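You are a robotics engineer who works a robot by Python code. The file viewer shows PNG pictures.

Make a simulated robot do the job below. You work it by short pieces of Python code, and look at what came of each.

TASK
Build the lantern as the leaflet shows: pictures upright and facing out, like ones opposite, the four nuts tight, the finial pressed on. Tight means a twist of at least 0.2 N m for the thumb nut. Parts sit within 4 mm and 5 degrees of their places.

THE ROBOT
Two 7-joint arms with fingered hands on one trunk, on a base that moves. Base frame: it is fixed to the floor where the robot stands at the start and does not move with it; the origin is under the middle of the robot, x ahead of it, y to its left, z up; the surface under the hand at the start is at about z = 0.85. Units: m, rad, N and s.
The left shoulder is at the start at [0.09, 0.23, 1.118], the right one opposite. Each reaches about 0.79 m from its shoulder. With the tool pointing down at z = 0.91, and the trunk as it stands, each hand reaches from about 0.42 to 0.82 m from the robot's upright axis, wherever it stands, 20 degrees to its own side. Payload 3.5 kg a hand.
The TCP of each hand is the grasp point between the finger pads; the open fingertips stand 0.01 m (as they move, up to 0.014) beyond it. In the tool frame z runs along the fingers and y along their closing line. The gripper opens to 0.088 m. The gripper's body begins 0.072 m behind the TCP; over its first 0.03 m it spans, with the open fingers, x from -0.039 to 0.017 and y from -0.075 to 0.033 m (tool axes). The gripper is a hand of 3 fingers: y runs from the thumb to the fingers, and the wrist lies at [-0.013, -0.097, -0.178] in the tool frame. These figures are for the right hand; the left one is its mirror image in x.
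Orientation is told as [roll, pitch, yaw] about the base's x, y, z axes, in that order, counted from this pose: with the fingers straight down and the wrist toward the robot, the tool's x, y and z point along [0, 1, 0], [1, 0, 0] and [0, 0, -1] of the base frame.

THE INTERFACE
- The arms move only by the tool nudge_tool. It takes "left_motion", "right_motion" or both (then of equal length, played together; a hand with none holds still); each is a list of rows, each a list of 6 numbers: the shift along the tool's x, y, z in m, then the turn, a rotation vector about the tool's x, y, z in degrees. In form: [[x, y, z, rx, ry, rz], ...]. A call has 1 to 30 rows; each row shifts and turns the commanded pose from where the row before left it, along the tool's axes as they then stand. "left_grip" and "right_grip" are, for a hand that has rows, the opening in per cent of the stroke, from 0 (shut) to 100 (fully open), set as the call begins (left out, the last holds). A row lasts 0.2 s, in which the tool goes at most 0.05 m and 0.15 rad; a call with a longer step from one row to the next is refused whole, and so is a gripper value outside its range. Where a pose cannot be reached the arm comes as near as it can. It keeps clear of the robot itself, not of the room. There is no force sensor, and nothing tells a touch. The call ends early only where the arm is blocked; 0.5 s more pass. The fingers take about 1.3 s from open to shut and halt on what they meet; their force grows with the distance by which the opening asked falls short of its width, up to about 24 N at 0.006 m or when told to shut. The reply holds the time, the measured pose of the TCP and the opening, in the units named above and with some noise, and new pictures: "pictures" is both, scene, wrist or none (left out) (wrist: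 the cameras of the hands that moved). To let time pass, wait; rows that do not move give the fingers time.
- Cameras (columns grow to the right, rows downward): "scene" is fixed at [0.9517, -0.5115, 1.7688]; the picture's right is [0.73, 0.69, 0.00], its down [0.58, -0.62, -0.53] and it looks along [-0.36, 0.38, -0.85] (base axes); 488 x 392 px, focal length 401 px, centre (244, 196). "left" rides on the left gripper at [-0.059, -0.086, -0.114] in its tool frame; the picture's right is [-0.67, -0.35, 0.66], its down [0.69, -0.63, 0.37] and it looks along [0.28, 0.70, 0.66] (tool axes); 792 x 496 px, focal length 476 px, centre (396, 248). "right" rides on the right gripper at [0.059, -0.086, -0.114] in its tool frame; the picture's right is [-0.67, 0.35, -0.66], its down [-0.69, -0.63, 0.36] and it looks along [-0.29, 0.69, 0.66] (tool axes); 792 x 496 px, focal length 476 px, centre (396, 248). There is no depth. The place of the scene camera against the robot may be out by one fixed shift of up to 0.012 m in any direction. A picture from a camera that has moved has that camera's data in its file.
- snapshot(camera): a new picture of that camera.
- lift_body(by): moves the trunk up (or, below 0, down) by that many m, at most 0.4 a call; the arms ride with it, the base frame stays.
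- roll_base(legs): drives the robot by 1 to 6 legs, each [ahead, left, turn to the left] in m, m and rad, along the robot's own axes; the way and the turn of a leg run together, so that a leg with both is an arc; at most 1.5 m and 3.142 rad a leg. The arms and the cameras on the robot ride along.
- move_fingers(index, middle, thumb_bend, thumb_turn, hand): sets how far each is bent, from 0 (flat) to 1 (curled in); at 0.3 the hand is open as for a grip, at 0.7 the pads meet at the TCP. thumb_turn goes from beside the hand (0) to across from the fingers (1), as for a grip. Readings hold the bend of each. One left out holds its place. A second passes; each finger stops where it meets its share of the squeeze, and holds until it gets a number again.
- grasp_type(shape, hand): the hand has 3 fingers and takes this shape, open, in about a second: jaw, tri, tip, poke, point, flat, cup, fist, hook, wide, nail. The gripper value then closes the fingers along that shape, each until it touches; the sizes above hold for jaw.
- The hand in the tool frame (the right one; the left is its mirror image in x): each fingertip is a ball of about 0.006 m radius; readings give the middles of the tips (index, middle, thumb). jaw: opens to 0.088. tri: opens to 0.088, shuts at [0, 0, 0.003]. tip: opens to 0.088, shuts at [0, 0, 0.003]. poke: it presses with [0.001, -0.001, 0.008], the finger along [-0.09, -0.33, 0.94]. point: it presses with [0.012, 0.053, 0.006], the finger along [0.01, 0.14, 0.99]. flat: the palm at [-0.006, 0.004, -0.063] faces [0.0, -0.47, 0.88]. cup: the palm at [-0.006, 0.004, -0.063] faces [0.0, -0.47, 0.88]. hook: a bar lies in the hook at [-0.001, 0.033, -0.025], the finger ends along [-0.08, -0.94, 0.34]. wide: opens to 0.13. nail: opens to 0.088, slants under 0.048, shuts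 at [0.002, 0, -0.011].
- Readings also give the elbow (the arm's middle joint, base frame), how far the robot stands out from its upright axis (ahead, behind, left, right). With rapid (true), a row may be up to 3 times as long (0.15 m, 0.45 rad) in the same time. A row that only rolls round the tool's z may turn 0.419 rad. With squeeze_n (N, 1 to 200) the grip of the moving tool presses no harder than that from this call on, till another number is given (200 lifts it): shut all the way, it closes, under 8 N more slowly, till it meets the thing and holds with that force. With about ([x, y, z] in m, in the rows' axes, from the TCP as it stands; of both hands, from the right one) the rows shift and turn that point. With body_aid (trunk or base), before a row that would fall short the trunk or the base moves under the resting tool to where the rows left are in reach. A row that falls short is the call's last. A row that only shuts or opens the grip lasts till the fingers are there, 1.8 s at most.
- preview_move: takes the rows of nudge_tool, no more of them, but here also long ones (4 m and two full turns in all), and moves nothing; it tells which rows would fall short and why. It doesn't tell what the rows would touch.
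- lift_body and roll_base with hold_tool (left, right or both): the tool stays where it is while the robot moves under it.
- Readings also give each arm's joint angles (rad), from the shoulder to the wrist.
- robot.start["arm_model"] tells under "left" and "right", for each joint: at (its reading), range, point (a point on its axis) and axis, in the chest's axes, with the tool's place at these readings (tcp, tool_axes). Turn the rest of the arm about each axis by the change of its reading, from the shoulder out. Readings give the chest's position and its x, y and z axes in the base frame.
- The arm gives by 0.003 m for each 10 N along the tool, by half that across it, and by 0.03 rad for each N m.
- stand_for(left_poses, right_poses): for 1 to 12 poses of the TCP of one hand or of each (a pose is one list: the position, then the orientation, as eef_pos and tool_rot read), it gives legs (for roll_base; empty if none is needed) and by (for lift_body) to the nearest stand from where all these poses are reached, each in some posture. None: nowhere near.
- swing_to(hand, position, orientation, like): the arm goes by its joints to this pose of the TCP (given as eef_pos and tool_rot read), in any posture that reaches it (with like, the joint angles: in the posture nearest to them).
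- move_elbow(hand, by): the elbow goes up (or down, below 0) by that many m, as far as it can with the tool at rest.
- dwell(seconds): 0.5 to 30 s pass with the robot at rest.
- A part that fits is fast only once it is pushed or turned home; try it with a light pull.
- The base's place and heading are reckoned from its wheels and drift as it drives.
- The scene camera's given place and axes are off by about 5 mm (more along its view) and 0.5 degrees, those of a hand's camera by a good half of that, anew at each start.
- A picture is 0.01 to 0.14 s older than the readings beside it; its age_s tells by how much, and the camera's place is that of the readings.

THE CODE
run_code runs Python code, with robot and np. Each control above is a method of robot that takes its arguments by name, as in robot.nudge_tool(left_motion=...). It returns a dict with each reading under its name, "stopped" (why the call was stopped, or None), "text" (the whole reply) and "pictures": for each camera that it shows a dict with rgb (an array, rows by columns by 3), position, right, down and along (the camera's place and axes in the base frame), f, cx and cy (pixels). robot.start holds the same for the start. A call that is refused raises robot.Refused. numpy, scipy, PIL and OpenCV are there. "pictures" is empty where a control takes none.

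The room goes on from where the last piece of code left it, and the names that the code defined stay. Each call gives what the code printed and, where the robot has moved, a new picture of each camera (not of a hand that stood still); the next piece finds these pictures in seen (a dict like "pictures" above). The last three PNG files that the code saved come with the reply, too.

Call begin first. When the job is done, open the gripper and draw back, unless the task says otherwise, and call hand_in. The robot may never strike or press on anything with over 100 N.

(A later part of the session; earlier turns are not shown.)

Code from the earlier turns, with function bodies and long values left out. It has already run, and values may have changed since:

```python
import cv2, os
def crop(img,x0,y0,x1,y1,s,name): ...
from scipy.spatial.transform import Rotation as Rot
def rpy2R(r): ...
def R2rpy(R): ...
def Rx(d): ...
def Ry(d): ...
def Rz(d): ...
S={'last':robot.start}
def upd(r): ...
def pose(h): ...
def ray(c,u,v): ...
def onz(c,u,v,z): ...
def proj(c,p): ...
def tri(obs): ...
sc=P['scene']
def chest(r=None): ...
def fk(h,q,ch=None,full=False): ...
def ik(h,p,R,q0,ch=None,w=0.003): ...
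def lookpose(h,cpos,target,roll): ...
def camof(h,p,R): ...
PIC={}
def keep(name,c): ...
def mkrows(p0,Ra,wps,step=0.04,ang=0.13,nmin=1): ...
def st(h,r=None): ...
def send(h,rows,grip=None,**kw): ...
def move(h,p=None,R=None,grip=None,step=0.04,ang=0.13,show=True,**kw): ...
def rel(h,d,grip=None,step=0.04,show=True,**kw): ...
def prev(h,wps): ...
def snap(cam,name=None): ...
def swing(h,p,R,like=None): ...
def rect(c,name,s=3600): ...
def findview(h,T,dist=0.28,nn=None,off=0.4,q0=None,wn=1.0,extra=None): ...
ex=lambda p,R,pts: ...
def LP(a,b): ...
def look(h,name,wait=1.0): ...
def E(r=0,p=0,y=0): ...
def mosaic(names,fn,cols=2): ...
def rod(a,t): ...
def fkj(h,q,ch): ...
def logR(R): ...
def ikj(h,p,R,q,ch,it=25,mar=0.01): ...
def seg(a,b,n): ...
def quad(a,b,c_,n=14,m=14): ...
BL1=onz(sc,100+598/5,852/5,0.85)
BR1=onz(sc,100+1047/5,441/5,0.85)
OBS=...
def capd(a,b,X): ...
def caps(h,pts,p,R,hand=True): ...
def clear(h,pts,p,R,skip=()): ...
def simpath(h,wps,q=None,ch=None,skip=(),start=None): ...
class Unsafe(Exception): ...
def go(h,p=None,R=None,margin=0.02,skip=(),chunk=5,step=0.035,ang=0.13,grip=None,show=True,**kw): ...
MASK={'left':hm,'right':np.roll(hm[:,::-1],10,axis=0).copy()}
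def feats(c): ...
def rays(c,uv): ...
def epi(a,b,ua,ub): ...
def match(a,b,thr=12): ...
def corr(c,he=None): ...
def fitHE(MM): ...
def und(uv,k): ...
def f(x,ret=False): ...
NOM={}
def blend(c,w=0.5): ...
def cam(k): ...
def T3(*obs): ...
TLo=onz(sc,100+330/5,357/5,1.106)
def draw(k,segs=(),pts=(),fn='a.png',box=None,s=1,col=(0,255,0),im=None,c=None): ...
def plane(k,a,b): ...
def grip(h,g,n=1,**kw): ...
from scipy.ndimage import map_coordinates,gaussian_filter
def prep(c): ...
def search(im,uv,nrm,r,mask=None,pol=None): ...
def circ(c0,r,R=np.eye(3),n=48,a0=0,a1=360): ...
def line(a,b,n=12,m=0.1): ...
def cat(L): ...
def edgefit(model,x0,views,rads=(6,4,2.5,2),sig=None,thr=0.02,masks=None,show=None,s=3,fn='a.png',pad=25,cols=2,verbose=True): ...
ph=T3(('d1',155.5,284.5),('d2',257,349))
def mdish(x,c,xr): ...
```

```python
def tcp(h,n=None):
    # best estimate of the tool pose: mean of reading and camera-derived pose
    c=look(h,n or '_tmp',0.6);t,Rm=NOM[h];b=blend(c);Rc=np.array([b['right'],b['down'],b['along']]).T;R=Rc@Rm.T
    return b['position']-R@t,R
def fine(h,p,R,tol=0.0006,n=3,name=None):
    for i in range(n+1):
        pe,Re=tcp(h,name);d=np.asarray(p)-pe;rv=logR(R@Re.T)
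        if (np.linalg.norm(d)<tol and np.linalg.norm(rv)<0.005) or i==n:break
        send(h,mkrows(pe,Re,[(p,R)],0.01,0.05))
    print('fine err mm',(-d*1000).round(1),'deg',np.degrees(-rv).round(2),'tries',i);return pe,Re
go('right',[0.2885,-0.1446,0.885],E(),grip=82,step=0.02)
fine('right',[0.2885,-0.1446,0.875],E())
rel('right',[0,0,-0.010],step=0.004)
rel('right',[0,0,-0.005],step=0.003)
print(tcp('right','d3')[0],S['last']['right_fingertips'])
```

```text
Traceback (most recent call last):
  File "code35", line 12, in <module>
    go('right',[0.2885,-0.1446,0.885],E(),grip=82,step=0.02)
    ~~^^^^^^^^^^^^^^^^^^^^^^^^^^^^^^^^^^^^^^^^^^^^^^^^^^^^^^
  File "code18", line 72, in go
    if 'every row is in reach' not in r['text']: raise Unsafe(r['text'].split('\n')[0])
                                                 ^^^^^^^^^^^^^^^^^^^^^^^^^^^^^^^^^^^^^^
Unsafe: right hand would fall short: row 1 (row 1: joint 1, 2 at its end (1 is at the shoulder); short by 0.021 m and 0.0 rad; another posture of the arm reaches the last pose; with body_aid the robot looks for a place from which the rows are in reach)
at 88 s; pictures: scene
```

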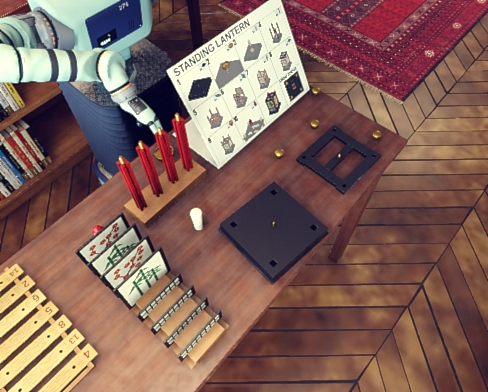

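```python
go('right',[0.25,-0.21,1.05],E())
go('right',[0.27,-0.28,1.24],E())
qlike=np.array([2.4,1.3,-1.55,1.8,2.3,-1.8,1.6])
q,e,pts=ikj('right',np.array([0.28,-0.25,1.25]),E(),qlike,chest());print(q,e)
qa=np.array(S['last']['right_joint angles'])
for t in np.linspace(0,1,8):
    p,R,pts,J=fkj('right',qa+(q-qa)*t,chest());print(p,pts[3],clear('right',pts,p,R))
try: swing('right',[0.28,-0.25,1.25],E(),like=q)
except robot.Refused as e: print(e)
```

```text
right t 89.1 p [ 0.2507 -0.2102  1.0488] rpy [-0.1  0.1  0.1] w 0.0876 q [-0.63  2.22  1.28  2.29  1.95 -1.44  1.69] stop None
   err mm [ 0.7 -0.2 -1.2] deg [-0.1  0.1  0.1] clear (np.float64(0.076), 'palm', 'leaflet')
right t 91.4 p [ 0.2709 -0.2803  1.2414] rpy [0.1 0.4 0.1] w 0.0876 q [-0.43  2.25  1.44  1.67  2.48 -1.94  1.35] stop None
   err mm [ 0.9 -0.3  1.4] deg [0.1 0.4 0.1] clear (np.float64(0.183), 'upper', 'table')
[ 2.5522  1.5214 -1.4995  1.8098  2.4564 -1.9761  1.4925] 1.5687139872230241e-06
[ 0.2685 -0.2805  1.2437] [-0.0065 -0.46    1.271 ] (np.float64(0.182), 'upper', 'table')
[ 0.2526 -0.3395  1.2595] [-0.0457 -0.4793  1.2636] (np.float64(0.179), 'upper', 'table')
[ 0.2438 -0.3825  1.2552] [-0.0638 -0.4991  1.2392] (np.float64(0.179), 'upper', 'table')
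[ 0.25   -0.3961  1.2387] [-0.0566 -0.5131  1.2123] (np.float64(0.182), 'upper', 'table')
[ 0.2677 -0.3765  1.2243] [-0.0292 -0.5161  1.1979] (np.float64(0.188), 'upper', 'table')
[ 0.2841 -0.3328  1.2216] [ 0.0048 -0.5061  1.2061] (np.float64(0.196), 'upper', 'table')
[ 0.2888 -0.2838  1.231 ] [ 0.0283 -0.4847  1.238 ] (np.float64(0.204), 'upper', 'table')
[ 0.28 -0.25  1.25] [ 0.0268 -0.457   1.2853] (np.float64(0.211), 'upper', 'table')
right t 95.9 p [ 0.2805 -0.2501  1.2504] rpy [0.  0.1 0.1] w 0.0876 q [ 2.54  1.52 -1.46  1.8   2.47 -2.01  1.51] stop None
at 96 s; pictures: scene, right
```

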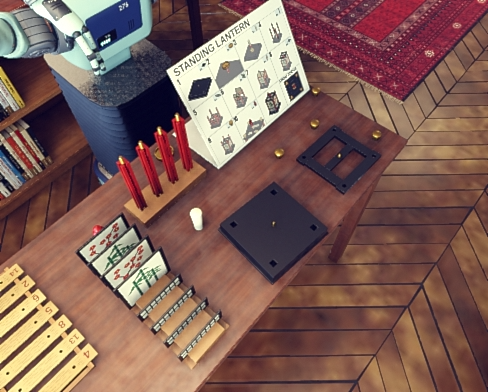

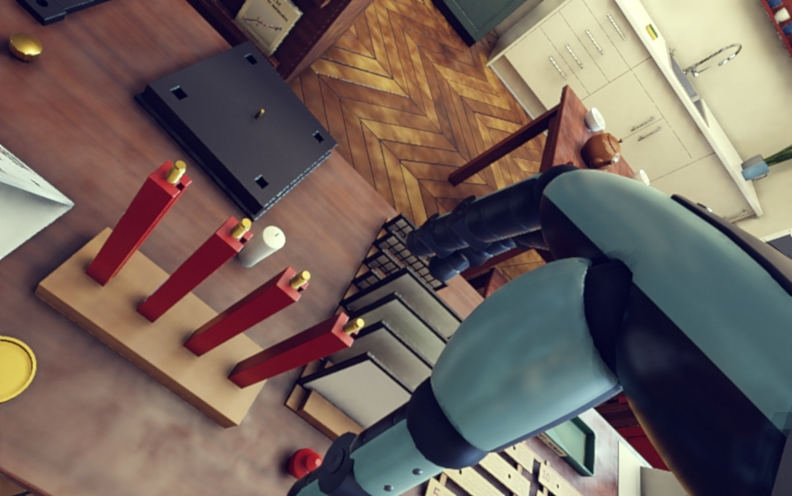

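```python
look('right','r_hi',0.5)
go('right',[0.26,-0.2,1.03],E())
go('right',[0.2885,-0.1446,0.92],E(),grip=82,step=0.03);look('right','d4')
go('right',[0.2885,-0.1446,0.878],E(),step=0.02)
fine('right',[0.2885,-0.1446,0.875],E())
rel('right',[0,0,-0.010],step=0.004)
rel('right',[0,0,-0.005],step=0.003)
print(tcp('right','d3')[0],S['last']['right_fingertips'])
```

```text
right t 98.6 p [ 0.2596 -0.2026  1.0294] rpy [-0.1  0.1  0.1] w 0.0876 q [ 2.17  1.57 -1.57  2.44  1.83 -1.52  1.84] stop None
   err mm [-0.4 -2.6 -0.6] deg [-0.1  0.1  0.1] clear (np.float64(0.099), 'palm', 'leaflet')
right t 100.0 p [ 0.2891 -0.1408  0.9188] rpy [-0.1  0.1  0.1] w 0.0725 q [ 1.92  1.21 -1.67  2.36  1.42 -1.5   2.16] stop None
   err mm [ 0.6  3.8 -1.2] deg [-0.1  0.1  0.1] clear (np.float64(0.06), 'palm', 'leaflet')
right t 102.0 p [ 0.29   -0.1455  0.879 ] rpy [ 0.2 -0.2 -0.3] w 0.0726 q [ 1.84  1.18 -1.72  2.36  1.27 -1.48  2.23] stop None
   err mm [ 1.5 -0.9  1. ] deg [ 0.2 -0.2 -0.3] clear (np.float64(0.066), 'palm', 'leaflet')
fine err mm [ 0.1 -0.6  0.7] deg [ 0.24 -0.03  0.1 ] tries 3
right t 106.5 p [ 0.2884 -0.1466  0.8661] rpy [ 0.3 -0.1  0.1] w 0.0726 q [ 1.8   1.17 -1.73  2.36  1.22 -1.47  2.23] stop None
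   moved mm [-0.6 -1.7 -9.3]
right t 107.1 p [ 0.2878 -0.1465  0.8612] rpy [ 0.2 -0.1  0.1] w 0.0726 q [ 1.79  1.16 -1.74  2.35  1.2  -1.47  2.24] stop None
   moved mm [-0.6  0.1 -4.9]
[ 0.2883 -0.1458  0.8609] [[0.005, 0.0414, 0.003], [-0.0089, 0.0424, 0.0031], [0.0008, -0.0431, 0.0033]]
at 108 s; pictures: scene, right
```

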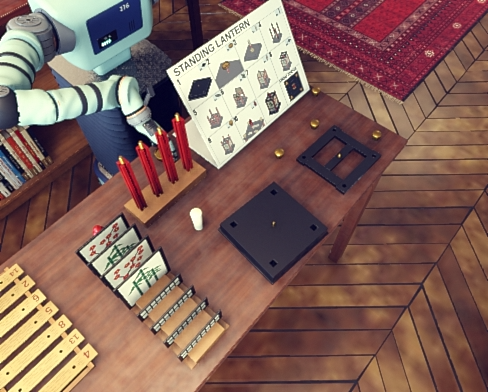

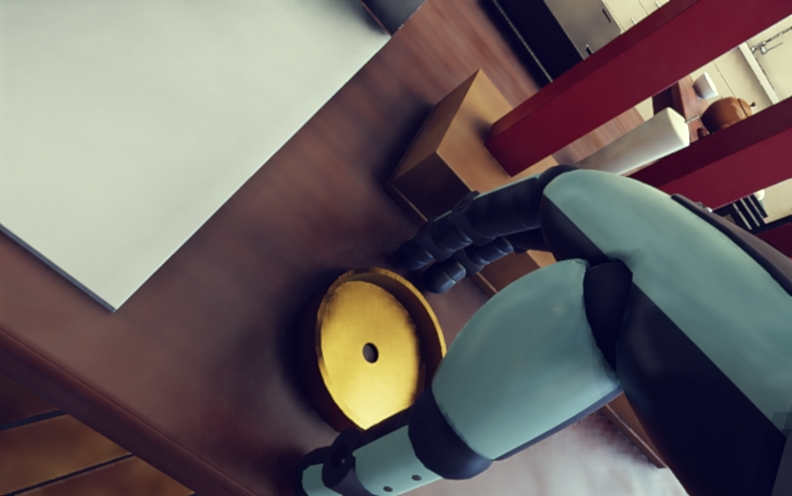

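```python
def mdish2(x,c,xr): return cat([circ([x[0],x[1],x[2]],0.0274),circ([x[0],x[1],x[2]],0.0248,a0=-70,a1=110),circ([x[0],x[1],x[2]-0.0089],0.0032,n=16)])
print(T3(('d3',370.5,352.5),('d2',257,349),('d1',155.5,284.5)))
rel('right',[0,0.001,-0.0025],step=0.003)
grip('right',0,squeeze_n=10);upd(robot.dwell(seconds=1));print(S['last']['right_fingertips'],S['last']['right_grip_width'])
look('right','d5')
rel('right',[0,0,0.02],step=0.005)
look('right','d6');mosaic(['d5','d6'],'a.png')
```

```text
[ 0.2879 -0.1456  0.8514] [[-0.3, -1.3], [0.7, 0.7], [-0.5, 0.2]]
[ 0.2879 -0.1456  0.8514]
right t 108.2 p [ 0.2879 -0.1453  0.8597] rpy [ 0.2 -0.1  0.1] w 0.0723 q [ 1.78  1.16 -1.74  2.35  1.2  -1.47  2.25] stop None
   moved mm [ 0.1  1.1 -1.5]
right t 109.1 p [ 0.288  -0.1451  0.8597] rpy [ 0.1 -0.4  0.2] w 0.0558 q [ 1.78  1.16 -1.74  2.35  1.19 -1.47  2.25] stop None
[[0.0054, 0.0301, 0.0032], [-0.0102, 0.0293, 0.0032], [0.0003, -0.0335, 0.0023]] 0.0501
right t 112.3 p [ 0.2873 -0.1438  0.8782] rpy [0.2 0.  0.1] w 0.0455 q [ 1.83  1.18 -1.71  2.36  1.27 -1.48  2.22] stop None
   moved mm [-0.2  1.4 18.7]
at 113 s; pictures: scene, right, a.png
```

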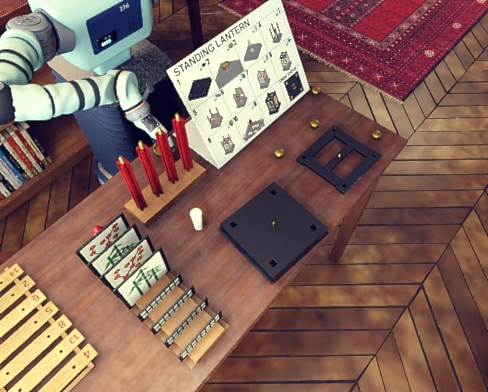

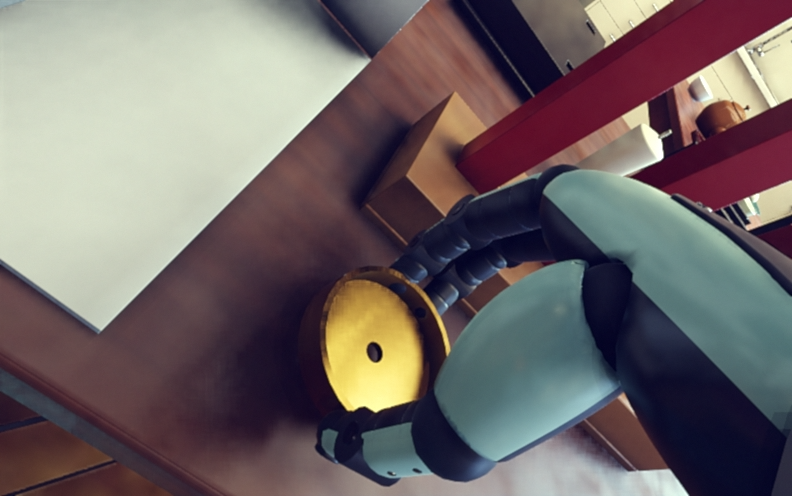

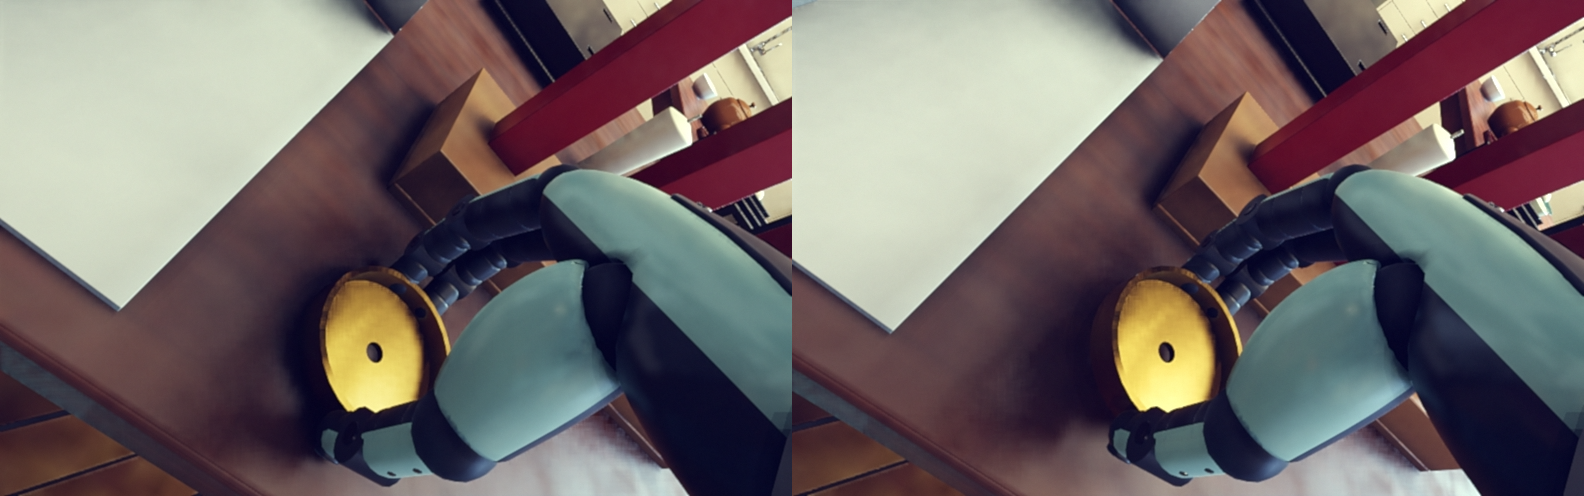

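```python
for i in range(3):
    r=upd(robot.dwell(seconds=1));print(r['right_fingertips'],r['right_grip_width'],r['right_bend'])
look('right','d7')
def toolcam(k):
    # the (calibrated) camera of picture k expressed in the tool frame
    c=dict(PIC[k]);t,Rm=NOM[c['hand']];c.update(position=t,right=Rm[:,0],down=Rm[:,1],along=Rm[:,2]);return corr(c)
def mdish3(x,c,xr):
    R=Rot.from_rotvec([x[3],x[4],0]).as_matrix();o=x[:3]
    return cat([circ(o,0.0274,R,a0=-60,a1=120),circ(o,0.0248,R,a0=-60,a1=150),circ(o+R@[0,0,0.0089],0.0032,R,n=16),circ(o+R@[0,0,0.0089],0.0248,R,n=20,a0=100,a1=170)])
xh=edgefit(mdish3,[-0.001,-0.001,0.0005,0,0],[toolcam('d7')],rads=(5,3,2,2),s=5,sig=[.003,.003,.003,.05,.05],masks=[None])
```

```text
[[0.0057, 0.0291, 0.0027], [-0.0091, 0.0282, 0.0033], [0.0001, -0.0309, 0.0019]] 0.0455 [0.49, 0.5, 0.5, 1.0]
[[0.0055, 0.0292, 0.0028], [-0.0094, 0.0283, 0.0032], [0.0001, -0.0309, 0.0019]] 0.0457 [0.49, 0.5, 0.5, 1.0]
[[0.0055, 0.0292, 0.0028], [-0.0094, 0.0283, 0.0032], [0.0001, -0.0309, 0.0019]] 0.0457 [0.49, 0.5, 0.5, 1.0]
fit [-0.0015  0.0004  0.0008 -0.0117  0.0075] sd [0.13 0.26 0.31 3.5  3.66] n [124] med res 0.37
at 117 s; pictures: scene, a.png
```

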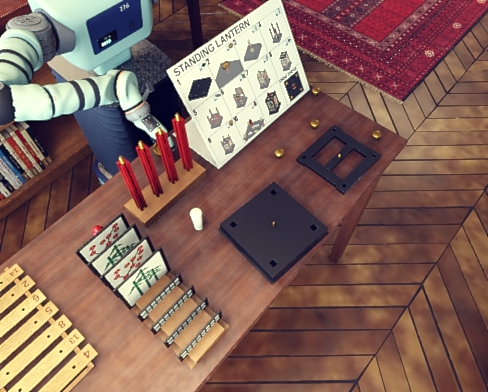

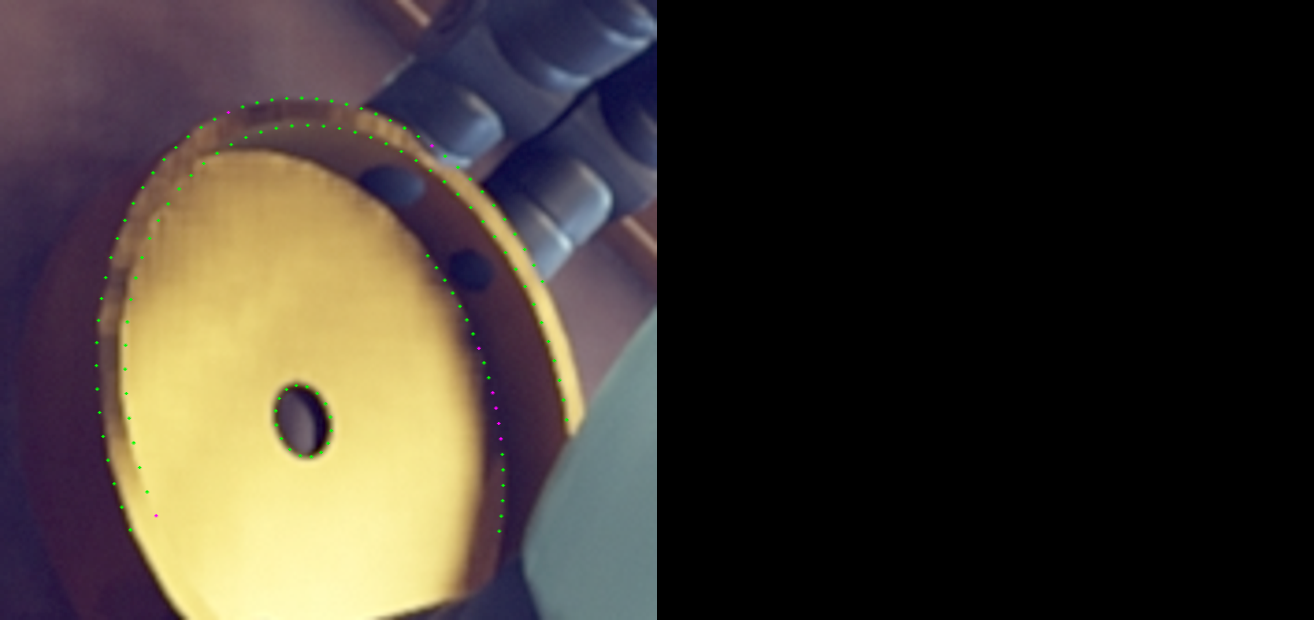

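```python
go('right',[0.27,-0.19,0.99],E(),step=0.025)
go('right',[0.26,-0.22,1.22],E(),step=0.03)
for p,e,nm in [([0.22,0.33,1.25],(0,-10,30),'f1'),([0.10,0.42,1.25],(0,-15,60),'f2'),([0.0,0.46,1.25],(0,-15,85),'f3')]:
    try:
        go('left',p,E(*e));look('left',nm,0.5)
    except Unsafe as ex_: print(nm,ex_)
mosaic([k for k in ['f1','f2','f3'] if k in PIC],'a.png')
```

```text
right t 118.7 p [ 0.2697 -0.1901  0.9901] rpy [ 0.1  0.2 -0.3] w 0.0455 q [ 2.09  1.49 -1.63  2.44  1.67 -1.48  1.94] stop None
   err mm [-0.3 -0.1  0.1] deg [ 0.1  0.2 -0.3] clear (np.float64(0.073), 'palm', 'posts')
right t 121.4 p [ 0.2597 -0.2211  1.2196] rpy [-0.3  0.1  0.2] w 0.0455 q [ 2.54  1.53 -1.48  1.98  2.44 -1.94  1.63] stop None
   err mm [-0.3 -1.1 -0.4] deg [-0.3  0.1  0.2] clear (np.float64(0.16), 'palm', 'leaflet')
left t 124.2 p [0.22   0.329  1.2504] rpy [ -0.3 -10.   29.9] w 0.0515 q [ 2.77  1.71 -1.59  2.08  2.54 -2.45  2.21] stop None
   err mm [ 0.  -1.   0.4] deg [-0.3 -0.1 -0.2] clear (np.float64(0.201), 'palm', 'leaflet')
f2 left hand would fall short: row 1 (row 1: joint 1, 5, 6 at its end (1 is at the shoulder); short by 0.104 m and 0.367 rad; another posture of the arm reaches the last pose; with body_aid the robot looks for a place from which the rows are in reach)
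f3 left hand would fall short: row 1 (row 1: joint 1, 5, 6 at its end (1 is at the shoulder); short by 0.214 m and 0.82 rad; another posture of the arm reaches the last pose; with body_aid the robot looks for a place from which the rows are in reach)
at 125 s; pictures: scene, right, left, a.png
```

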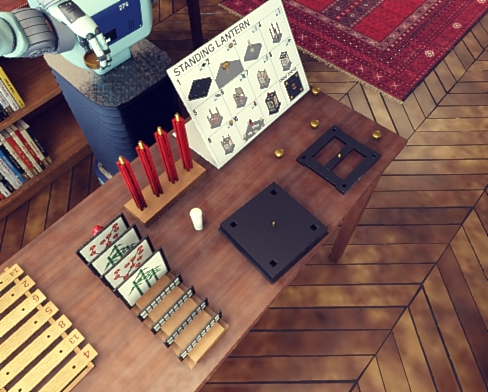

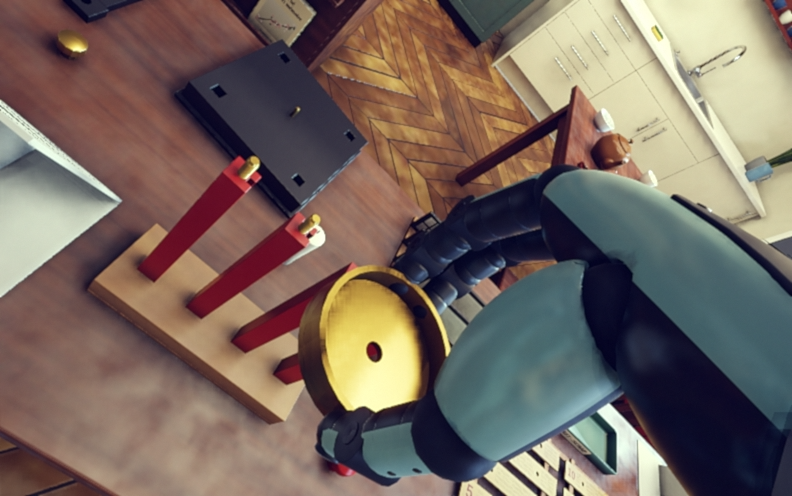

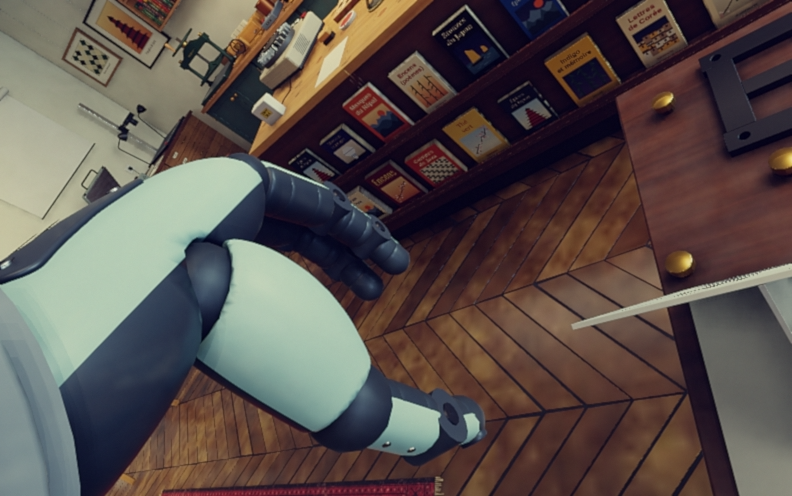

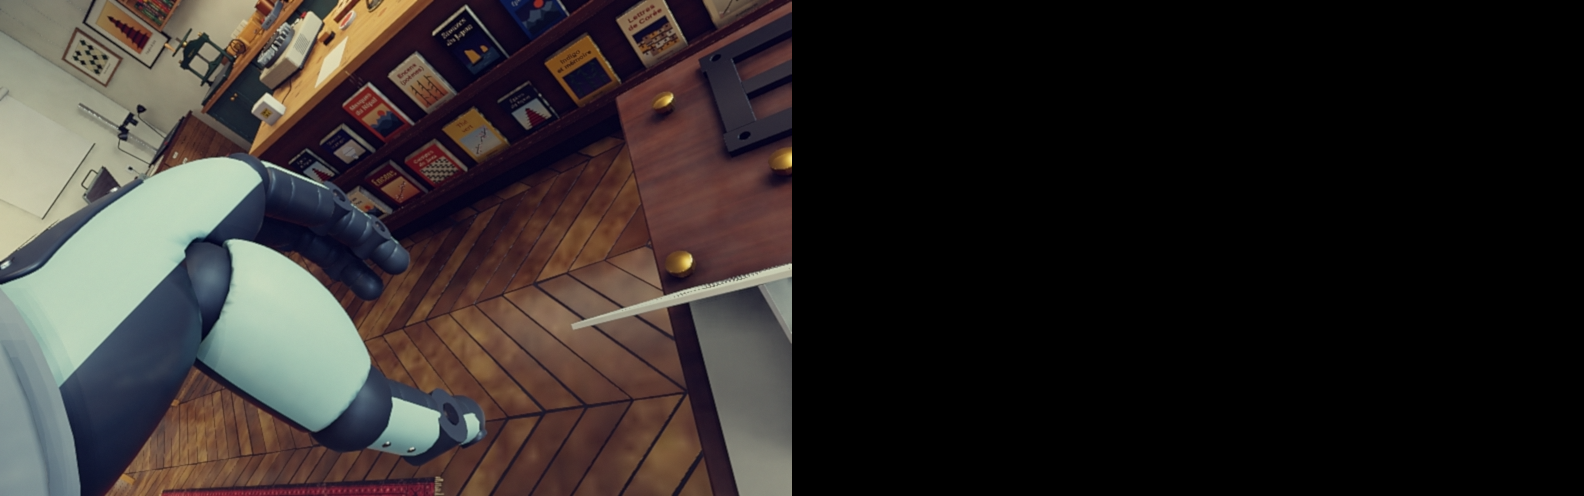

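```python
def floormap(k,s=200,z=0,xr=(-1.0,2.4),yr=(-1.6,2.0)):
    c=cam(k);X,Y=np.meshgrid(np.arange(xr[1],xr[0],-1/s),np.arange(yr[1],yr[0],-1/s),indexing='ij')
    pts=np.stack([X,Y,0*X+z],-1);uv=proj(c,pts).astype(np.float32);uv[(pts-c['position'])@c['along']<0.05]=-10
    im=np.asarray(c['rgb'],dtype=np.uint8).copy()
    if 'h' in c: im[MASK[c['h']]==0]=0
    im=cv2.remap(im,uv[...,0],uv[...,1],cv2.INTER_LINEAR);im=(255*(im/255.)**0.7).astype(np.uint8)
    F=lambda x,y:(int((yr[1]-y)*s),int((xr[1]-x)*s))
    for x in np.arange(-1,2.5,0.5): cv2.line(im,F(x,yr[0]),F(x,yr[1]),(0,255,255),1);cv2.putText(im,'%.1f'%x,F(x,yr[1]),0,0.45,(255,255,255))
    for y in np.arange(-1.5,2.1,0.5): cv2.line(im,F(xr[0],y),F(xr[1],y),(0,255,255),1);cv2.putText(im,'%.1f'%y,F(xr[0]+.03,y),0,0.45,(255,255,255))
    cv2.polylines(im,[np.array([F(0.22,0.355),F(0.779,0.377),F(0.84,-1.2),F(0.28,-1.2)])],True,(0,255,0),2)
    return im
PIC['sc_now']=snap('scene')
mosaic([floormap(k) for k in ['f1','sc_now','L7','r_hi']],'a.png')
```

```text
at 125 s; pictures: a.png
```

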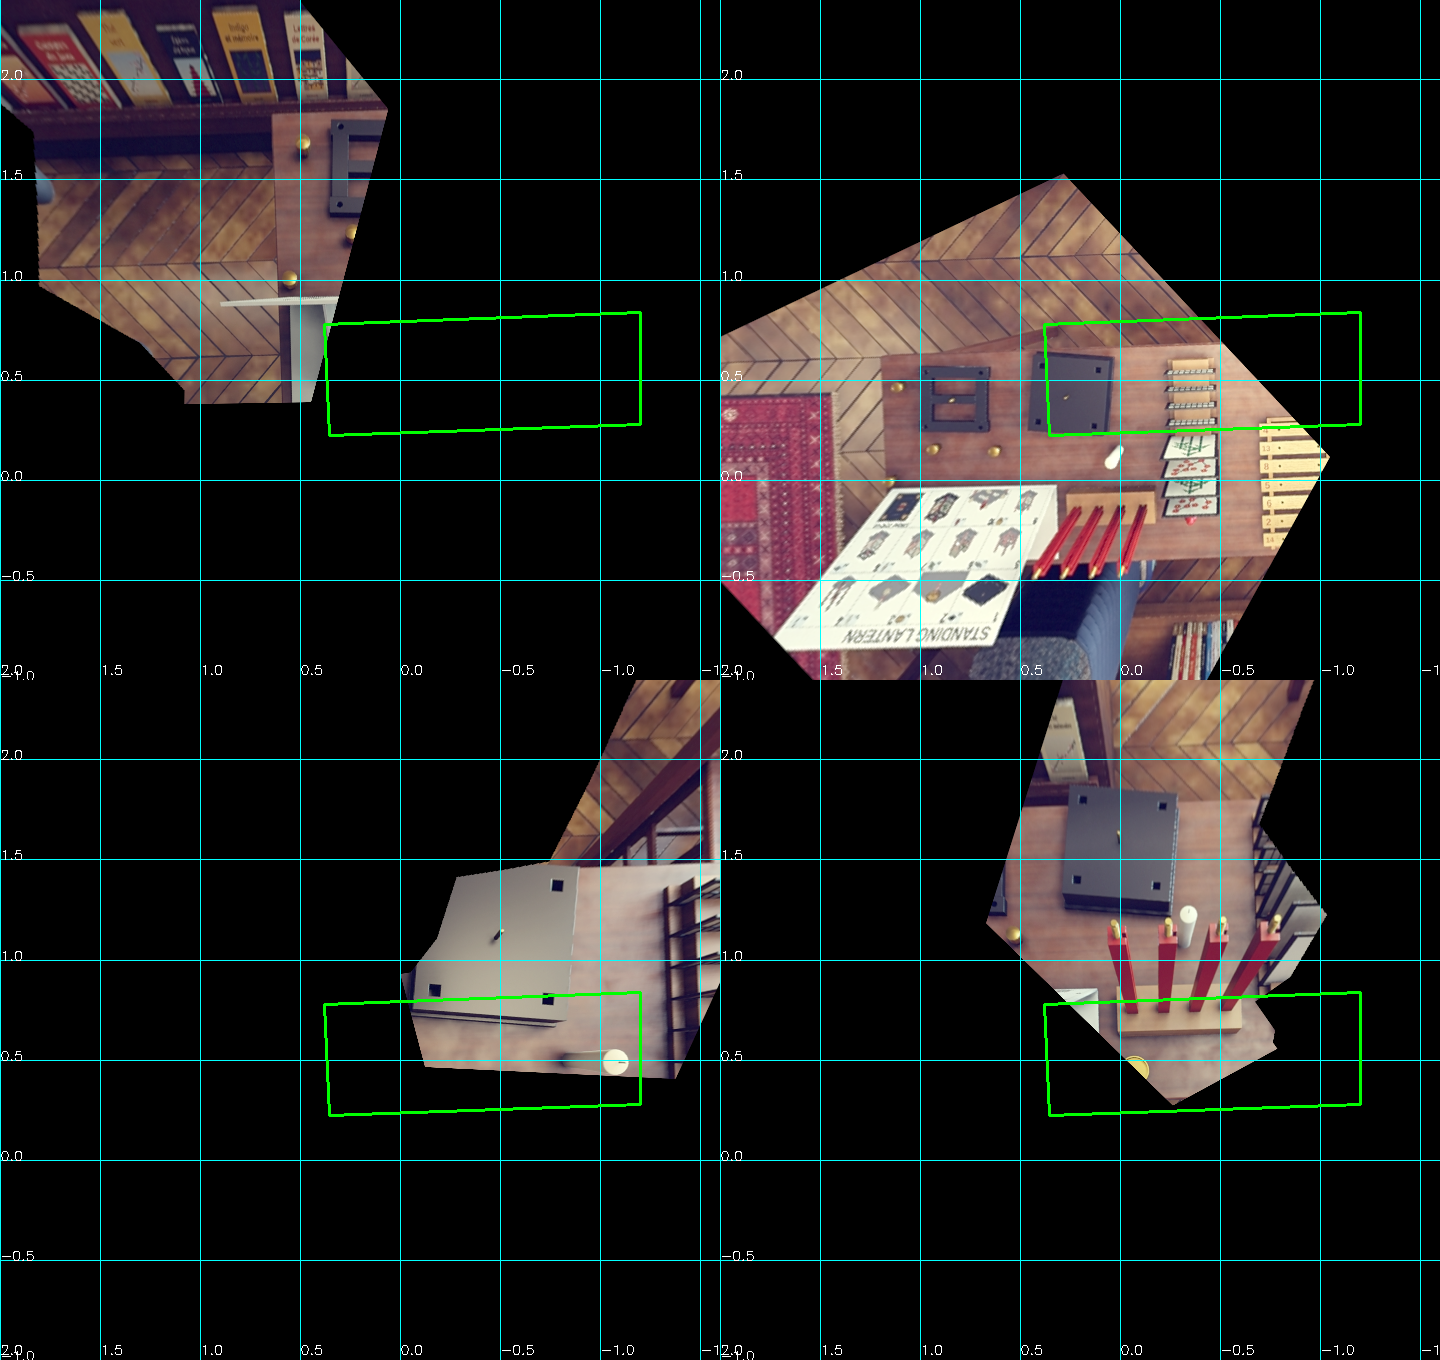

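```python
go('right',[0.26,-0.22,1.27],E())
r=upd(robot.roll_base(legs=[[0,0,0.8]]));print(r['stopped'],r['robot x, y, heading'],r['stands out'])
look('left','f2',0.3);look('right','f3',0)
mosaic([floormap(k) for k in ['f2','f3']],'a.png')
```

```text
right t 126.1 p [ 0.2573 -0.2221  1.2704] rpy [ 0.1 -0.3  0.2] w 0.045 q [ 2.62  1.46 -1.47  1.81  2.55 -2.07  1.62] stop None
   err mm [-2.7 -2.1  0.4] deg [ 0.1 -0.3  0.2] clear (np.float64(0.21), 'upper', 'table')
None [-0.1722, -0.0002, 0.824] [0.487, 0.241, 0.557, 0.513]
Traceback (most recent call last):
  File "code42", line 4, in <module>
    look('left','f2',0.3);look('right','f3',0)
    ~~~~^^^^^^^^^^^^^^^^^
  File "code15", line 3, in look
    if wait: upd(robot.dwell(seconds=wait))
                 ~~~~~~~~~~~^^^^^^^^^^^^^^
Refused: 0.3 is not a number from 0.5 to 30
at 129 s; pictures: scene, right, left
```

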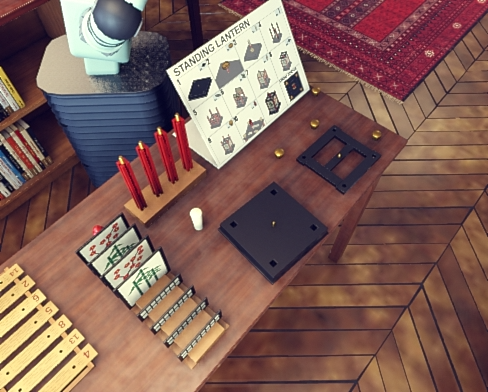

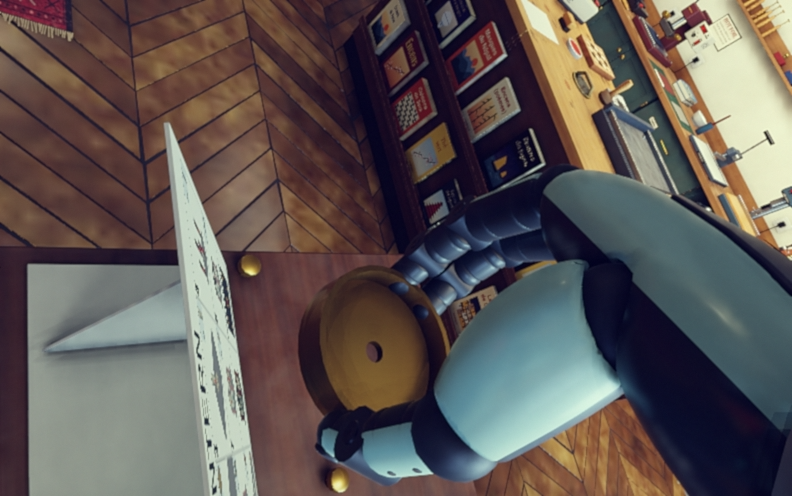

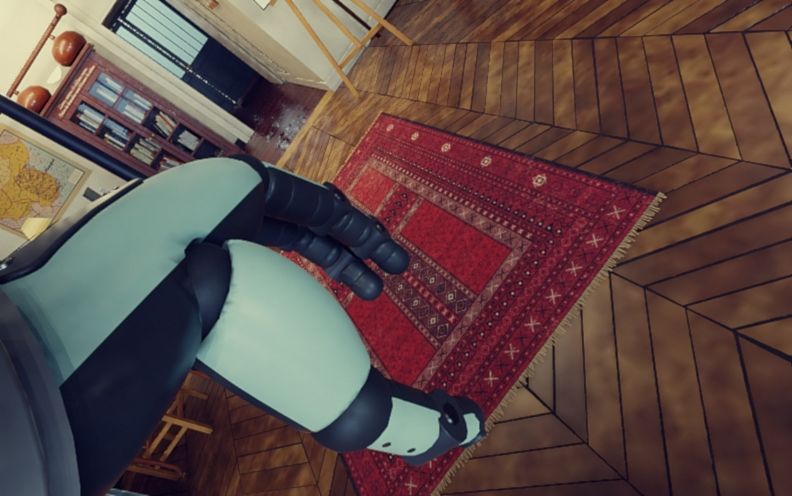

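```python
look('left','f2',0.5);look('right','f3',0)
mosaic([floormap(k) for k in ['f2','f3']],'a.png')
s1=snap('scene');crop(s1['rgb'],100,0,300,140,6,'b.png')
c=cam('f2')
print('pole plane (scene)',onz(sc,193,0,0),onz(sc,199,50,0),onz(sc,193,0,1.0),onz(sc,199,50,1.0))
print('left cam',c['position'],onz(c,0,98,0.5+c['position'][2]),[ray(c,*u)[1] for u in [(0,100),(140,178)]])
```

```text
pole plane (scene) [-1.2568  1.2813  0.    ] [-0.8111  0.9218 -0.    ] [-0.0082  0.2677  1.    ] [0.1855 0.1115 1.    ]
left cam [-0.1106  0.3922  1.3475] [-0.9541  3.5479  1.8475] [array([-0.2579,  0.9545,  0.1499]), array([-0.26  ,  0.9628, -0.0732])]
at 129 s; pictures: scene, a.png, b.png
```

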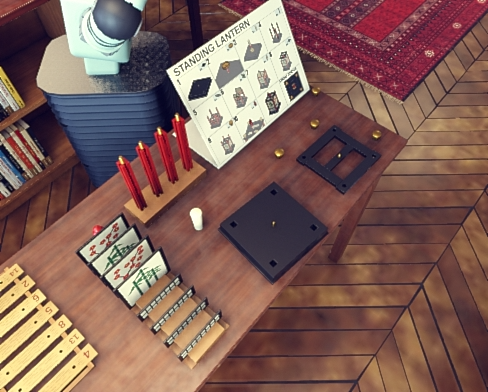

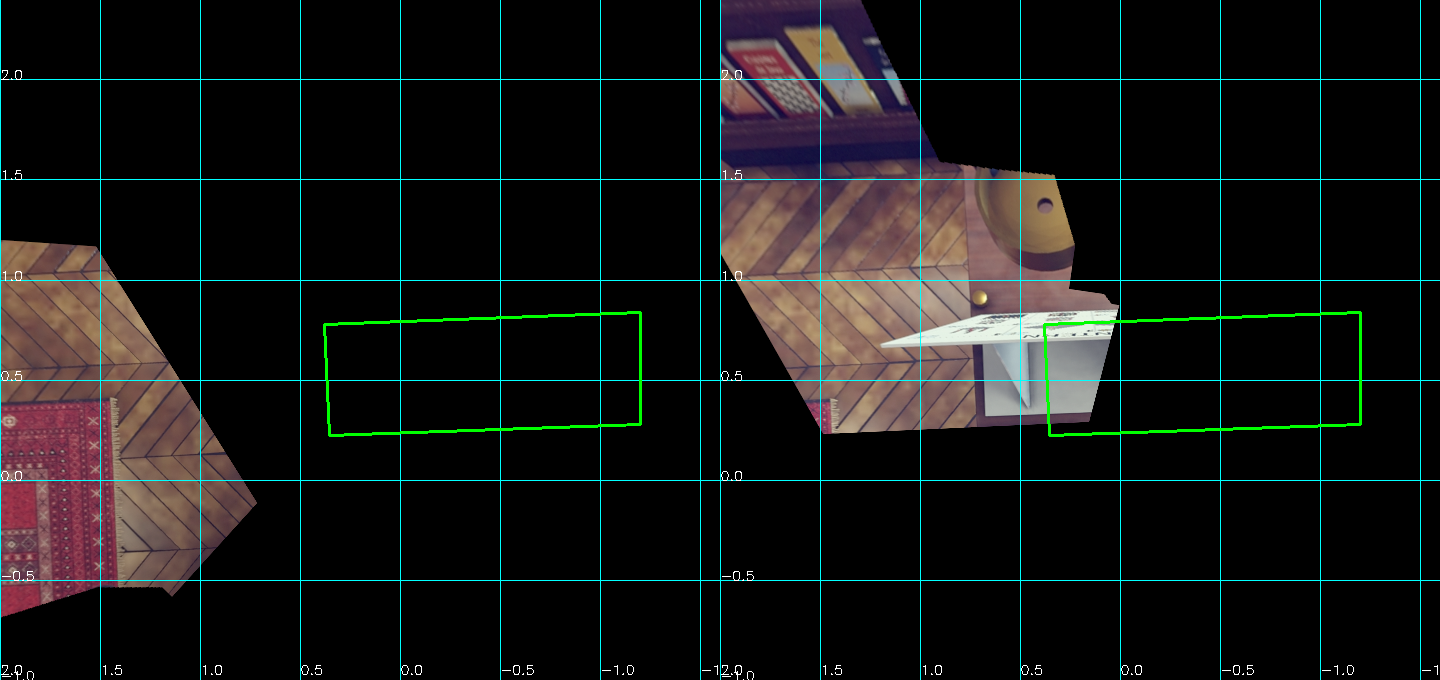

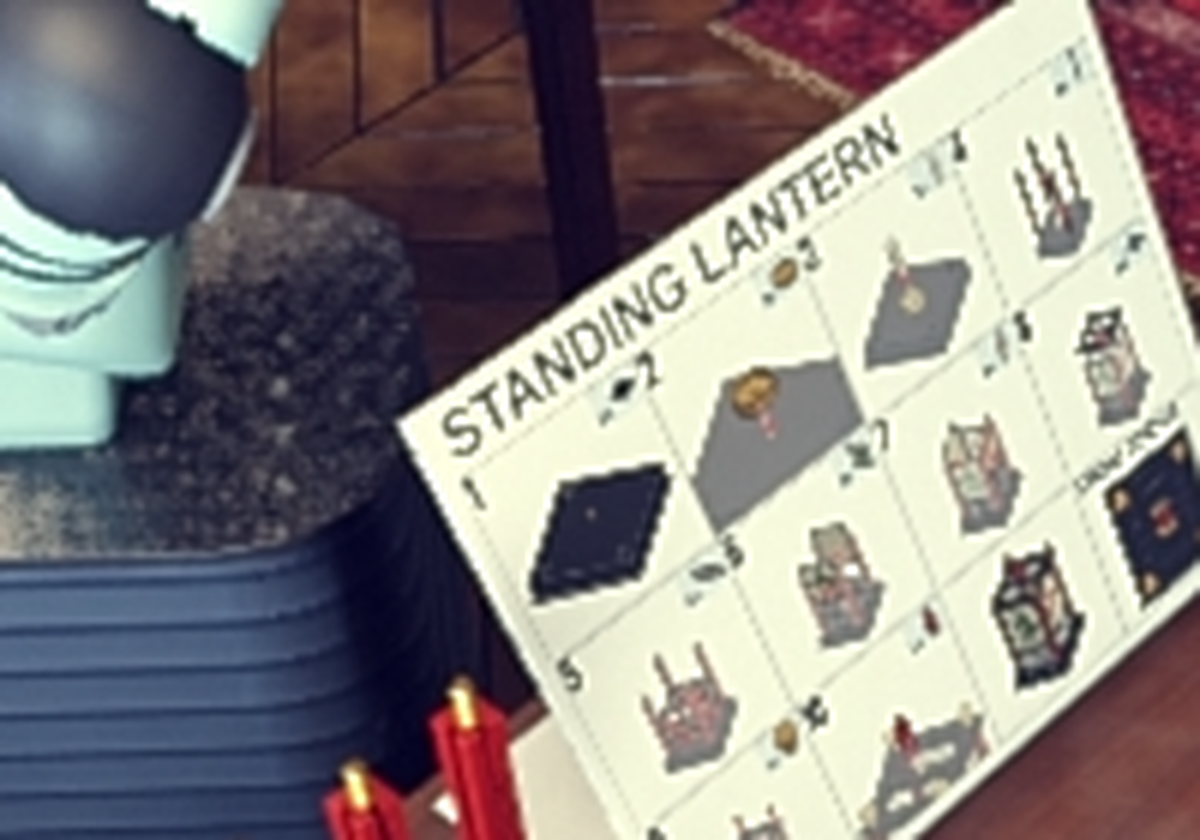

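```python
p,R=pose('left');print(p,np.degrees(R2rpy(R)),S['last']['left_elbow'])
for e,dz in [((-10,25,70),-0.12),((15,25,70),-0.12)]:
    try:
        go('left',p+[0.06,0.06,dz],E(*e));look('left','f4_%d'%e[0],0.5);print(S['last']['left_elbow'])
    except Unsafe as ex_: print(ex_)
ks=[k for k in PIC if k.startswith('f4')]
mosaic([PIC[k]['rgb'] for k in ks]+[floormap(k) for k in ks],'a.png')
```

```text
[-0.1431  0.5107  1.2494] [ -0.2865 -10.0268  76.8336] [-0.4307, 0.4392, 1.2628]
left t 130.7 p [-0.0817  0.5729  1.1291] rpy [-9.7 25.2 70.1] w 0.0515 q [ 2.29  1.61 -1.64  1.7   2.57 -1.95  1.68] stop None
   err mm [ 1.4  2.2 -0.3] deg [-0.1  0.3 -0. ] clear (np.float64(0.206), 'upper', 'table')
[-0.3891, 0.4767, 1.2431]
left t 132.5 p [-0.0832  0.5683  1.1297] rpy [14.7 25.3 69.8] w 0.0515 q [ 2.37  1.42 -1.74  1.65  2.64 -2.28  1.72] stop None
   err mm [-0.1 -2.4  0.3] deg [-0.4 -0.2 -0. ] clear (np.float64(0.205), 'upper', 'table')
[-0.336, 0.479, 1.2678]
at 133 s; pictures: scene, left, a.png
```

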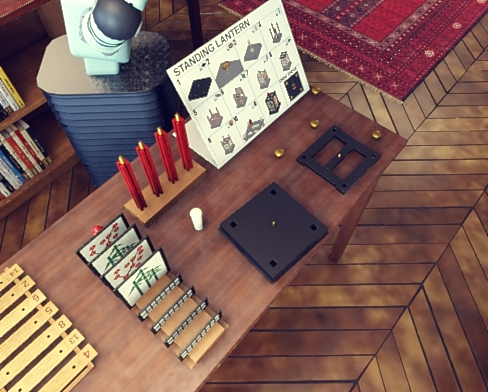

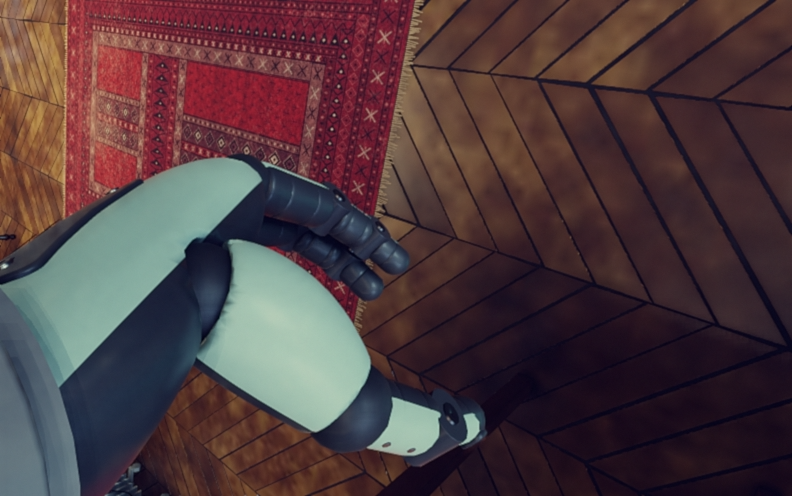

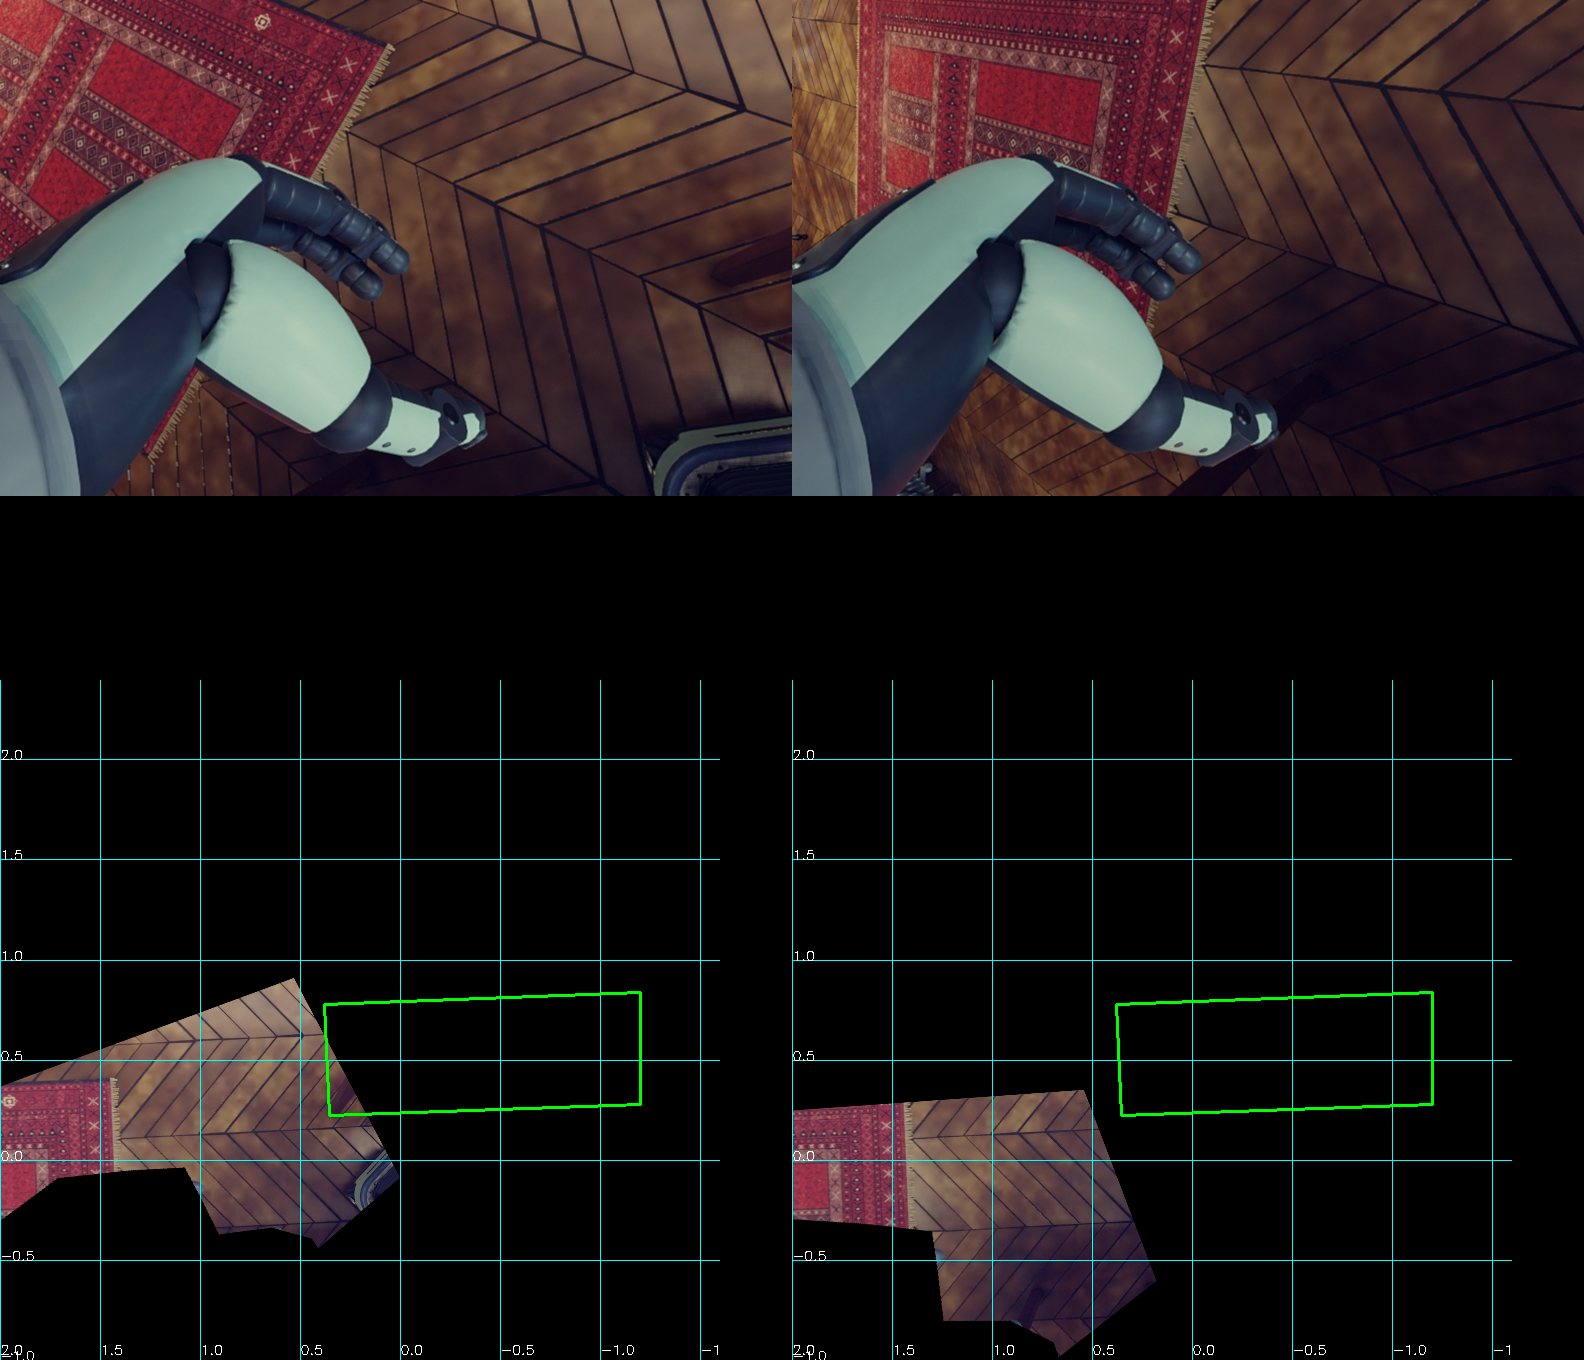

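```python
def base():
    return np.array(S['last']['robot x, y, heading'])
def rb(p):  # robot-frame point to base frame
    x,y,t=base();return np.array([x+np.cos(t)*p[0]-np.sin(t)*p[1],y+np.sin(t)*p[0]+np.cos(t)*p[1],p[2]])
def drive(x,y,th=None,**kw):
    b=base();d=np.array([x,y])-b[:2];c_,s_=np.cos(b[2]),np.sin(b[2]);legs=[]
    if np.linalg.norm(d)>0.003: legs.append([float(c_*d[0]+s_*d[1]),float(-s_*d[0]+c_*d[1]),0.])
    if th is not None:
        dt=(th-b[2]+np.pi)%(2*np.pi)-np.pi
        if abs(dt)>0.003: legs.append([0.,0.,float(dt)])
    r=upd(robot.roll_base(legs=legs,**kw));print('base',r['robot x, y, heading'],r['stands out'],r['stopped'])
    if r['stopped']: raise Unsafe(r['stopped'])
    return r
go('left',rb([0.44,0.2,1.26]),E(0,0,np.degrees(base()[2])))
r=upd(robot.lift_body(by=0.08));print(r['stopped'],r['left_eef_pos'],r['right_eef_pos'],r['left_elbow'],r['right_elbow'])
drive(base()[0],base()[1],0)
drive(-0.10,0.88)
drive(0.55,0.90)
look('left','f5',0.5);look('right','f6',0)
```

```text
left t 136.0 p [-0.0229  0.4602  1.2584] rpy [ 0.1  0.1 47.3] w 0.0515 q [ 2.57  1.41 -1.43  1.82  2.52 -2.05  1.67] stop None
   err mm [-2.8  1.6 -1.6] deg [0.  0.1 0.1] clear (np.float64(0.208), 'upper', 'table')
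None [-0.0196, 0.4604, 1.3373] [0.2849, 0.164, 1.349] [-0.3483, 0.4384, 1.3886] [0.2763, -0.1618, 1.3816]
base [-0.1708, 0.0018, -0.026] [0.498, 0.242, 0.495, 0.508] None
base [-0.1146, 0.8878, -0.001] [0.499, 0.247, 0.496, 0.506] None
base [0.5557, 0.8993, 0.001] [0.495, 0.246, 0.496, 0.507] None
at 150 s; pictures: scene, right, left
```

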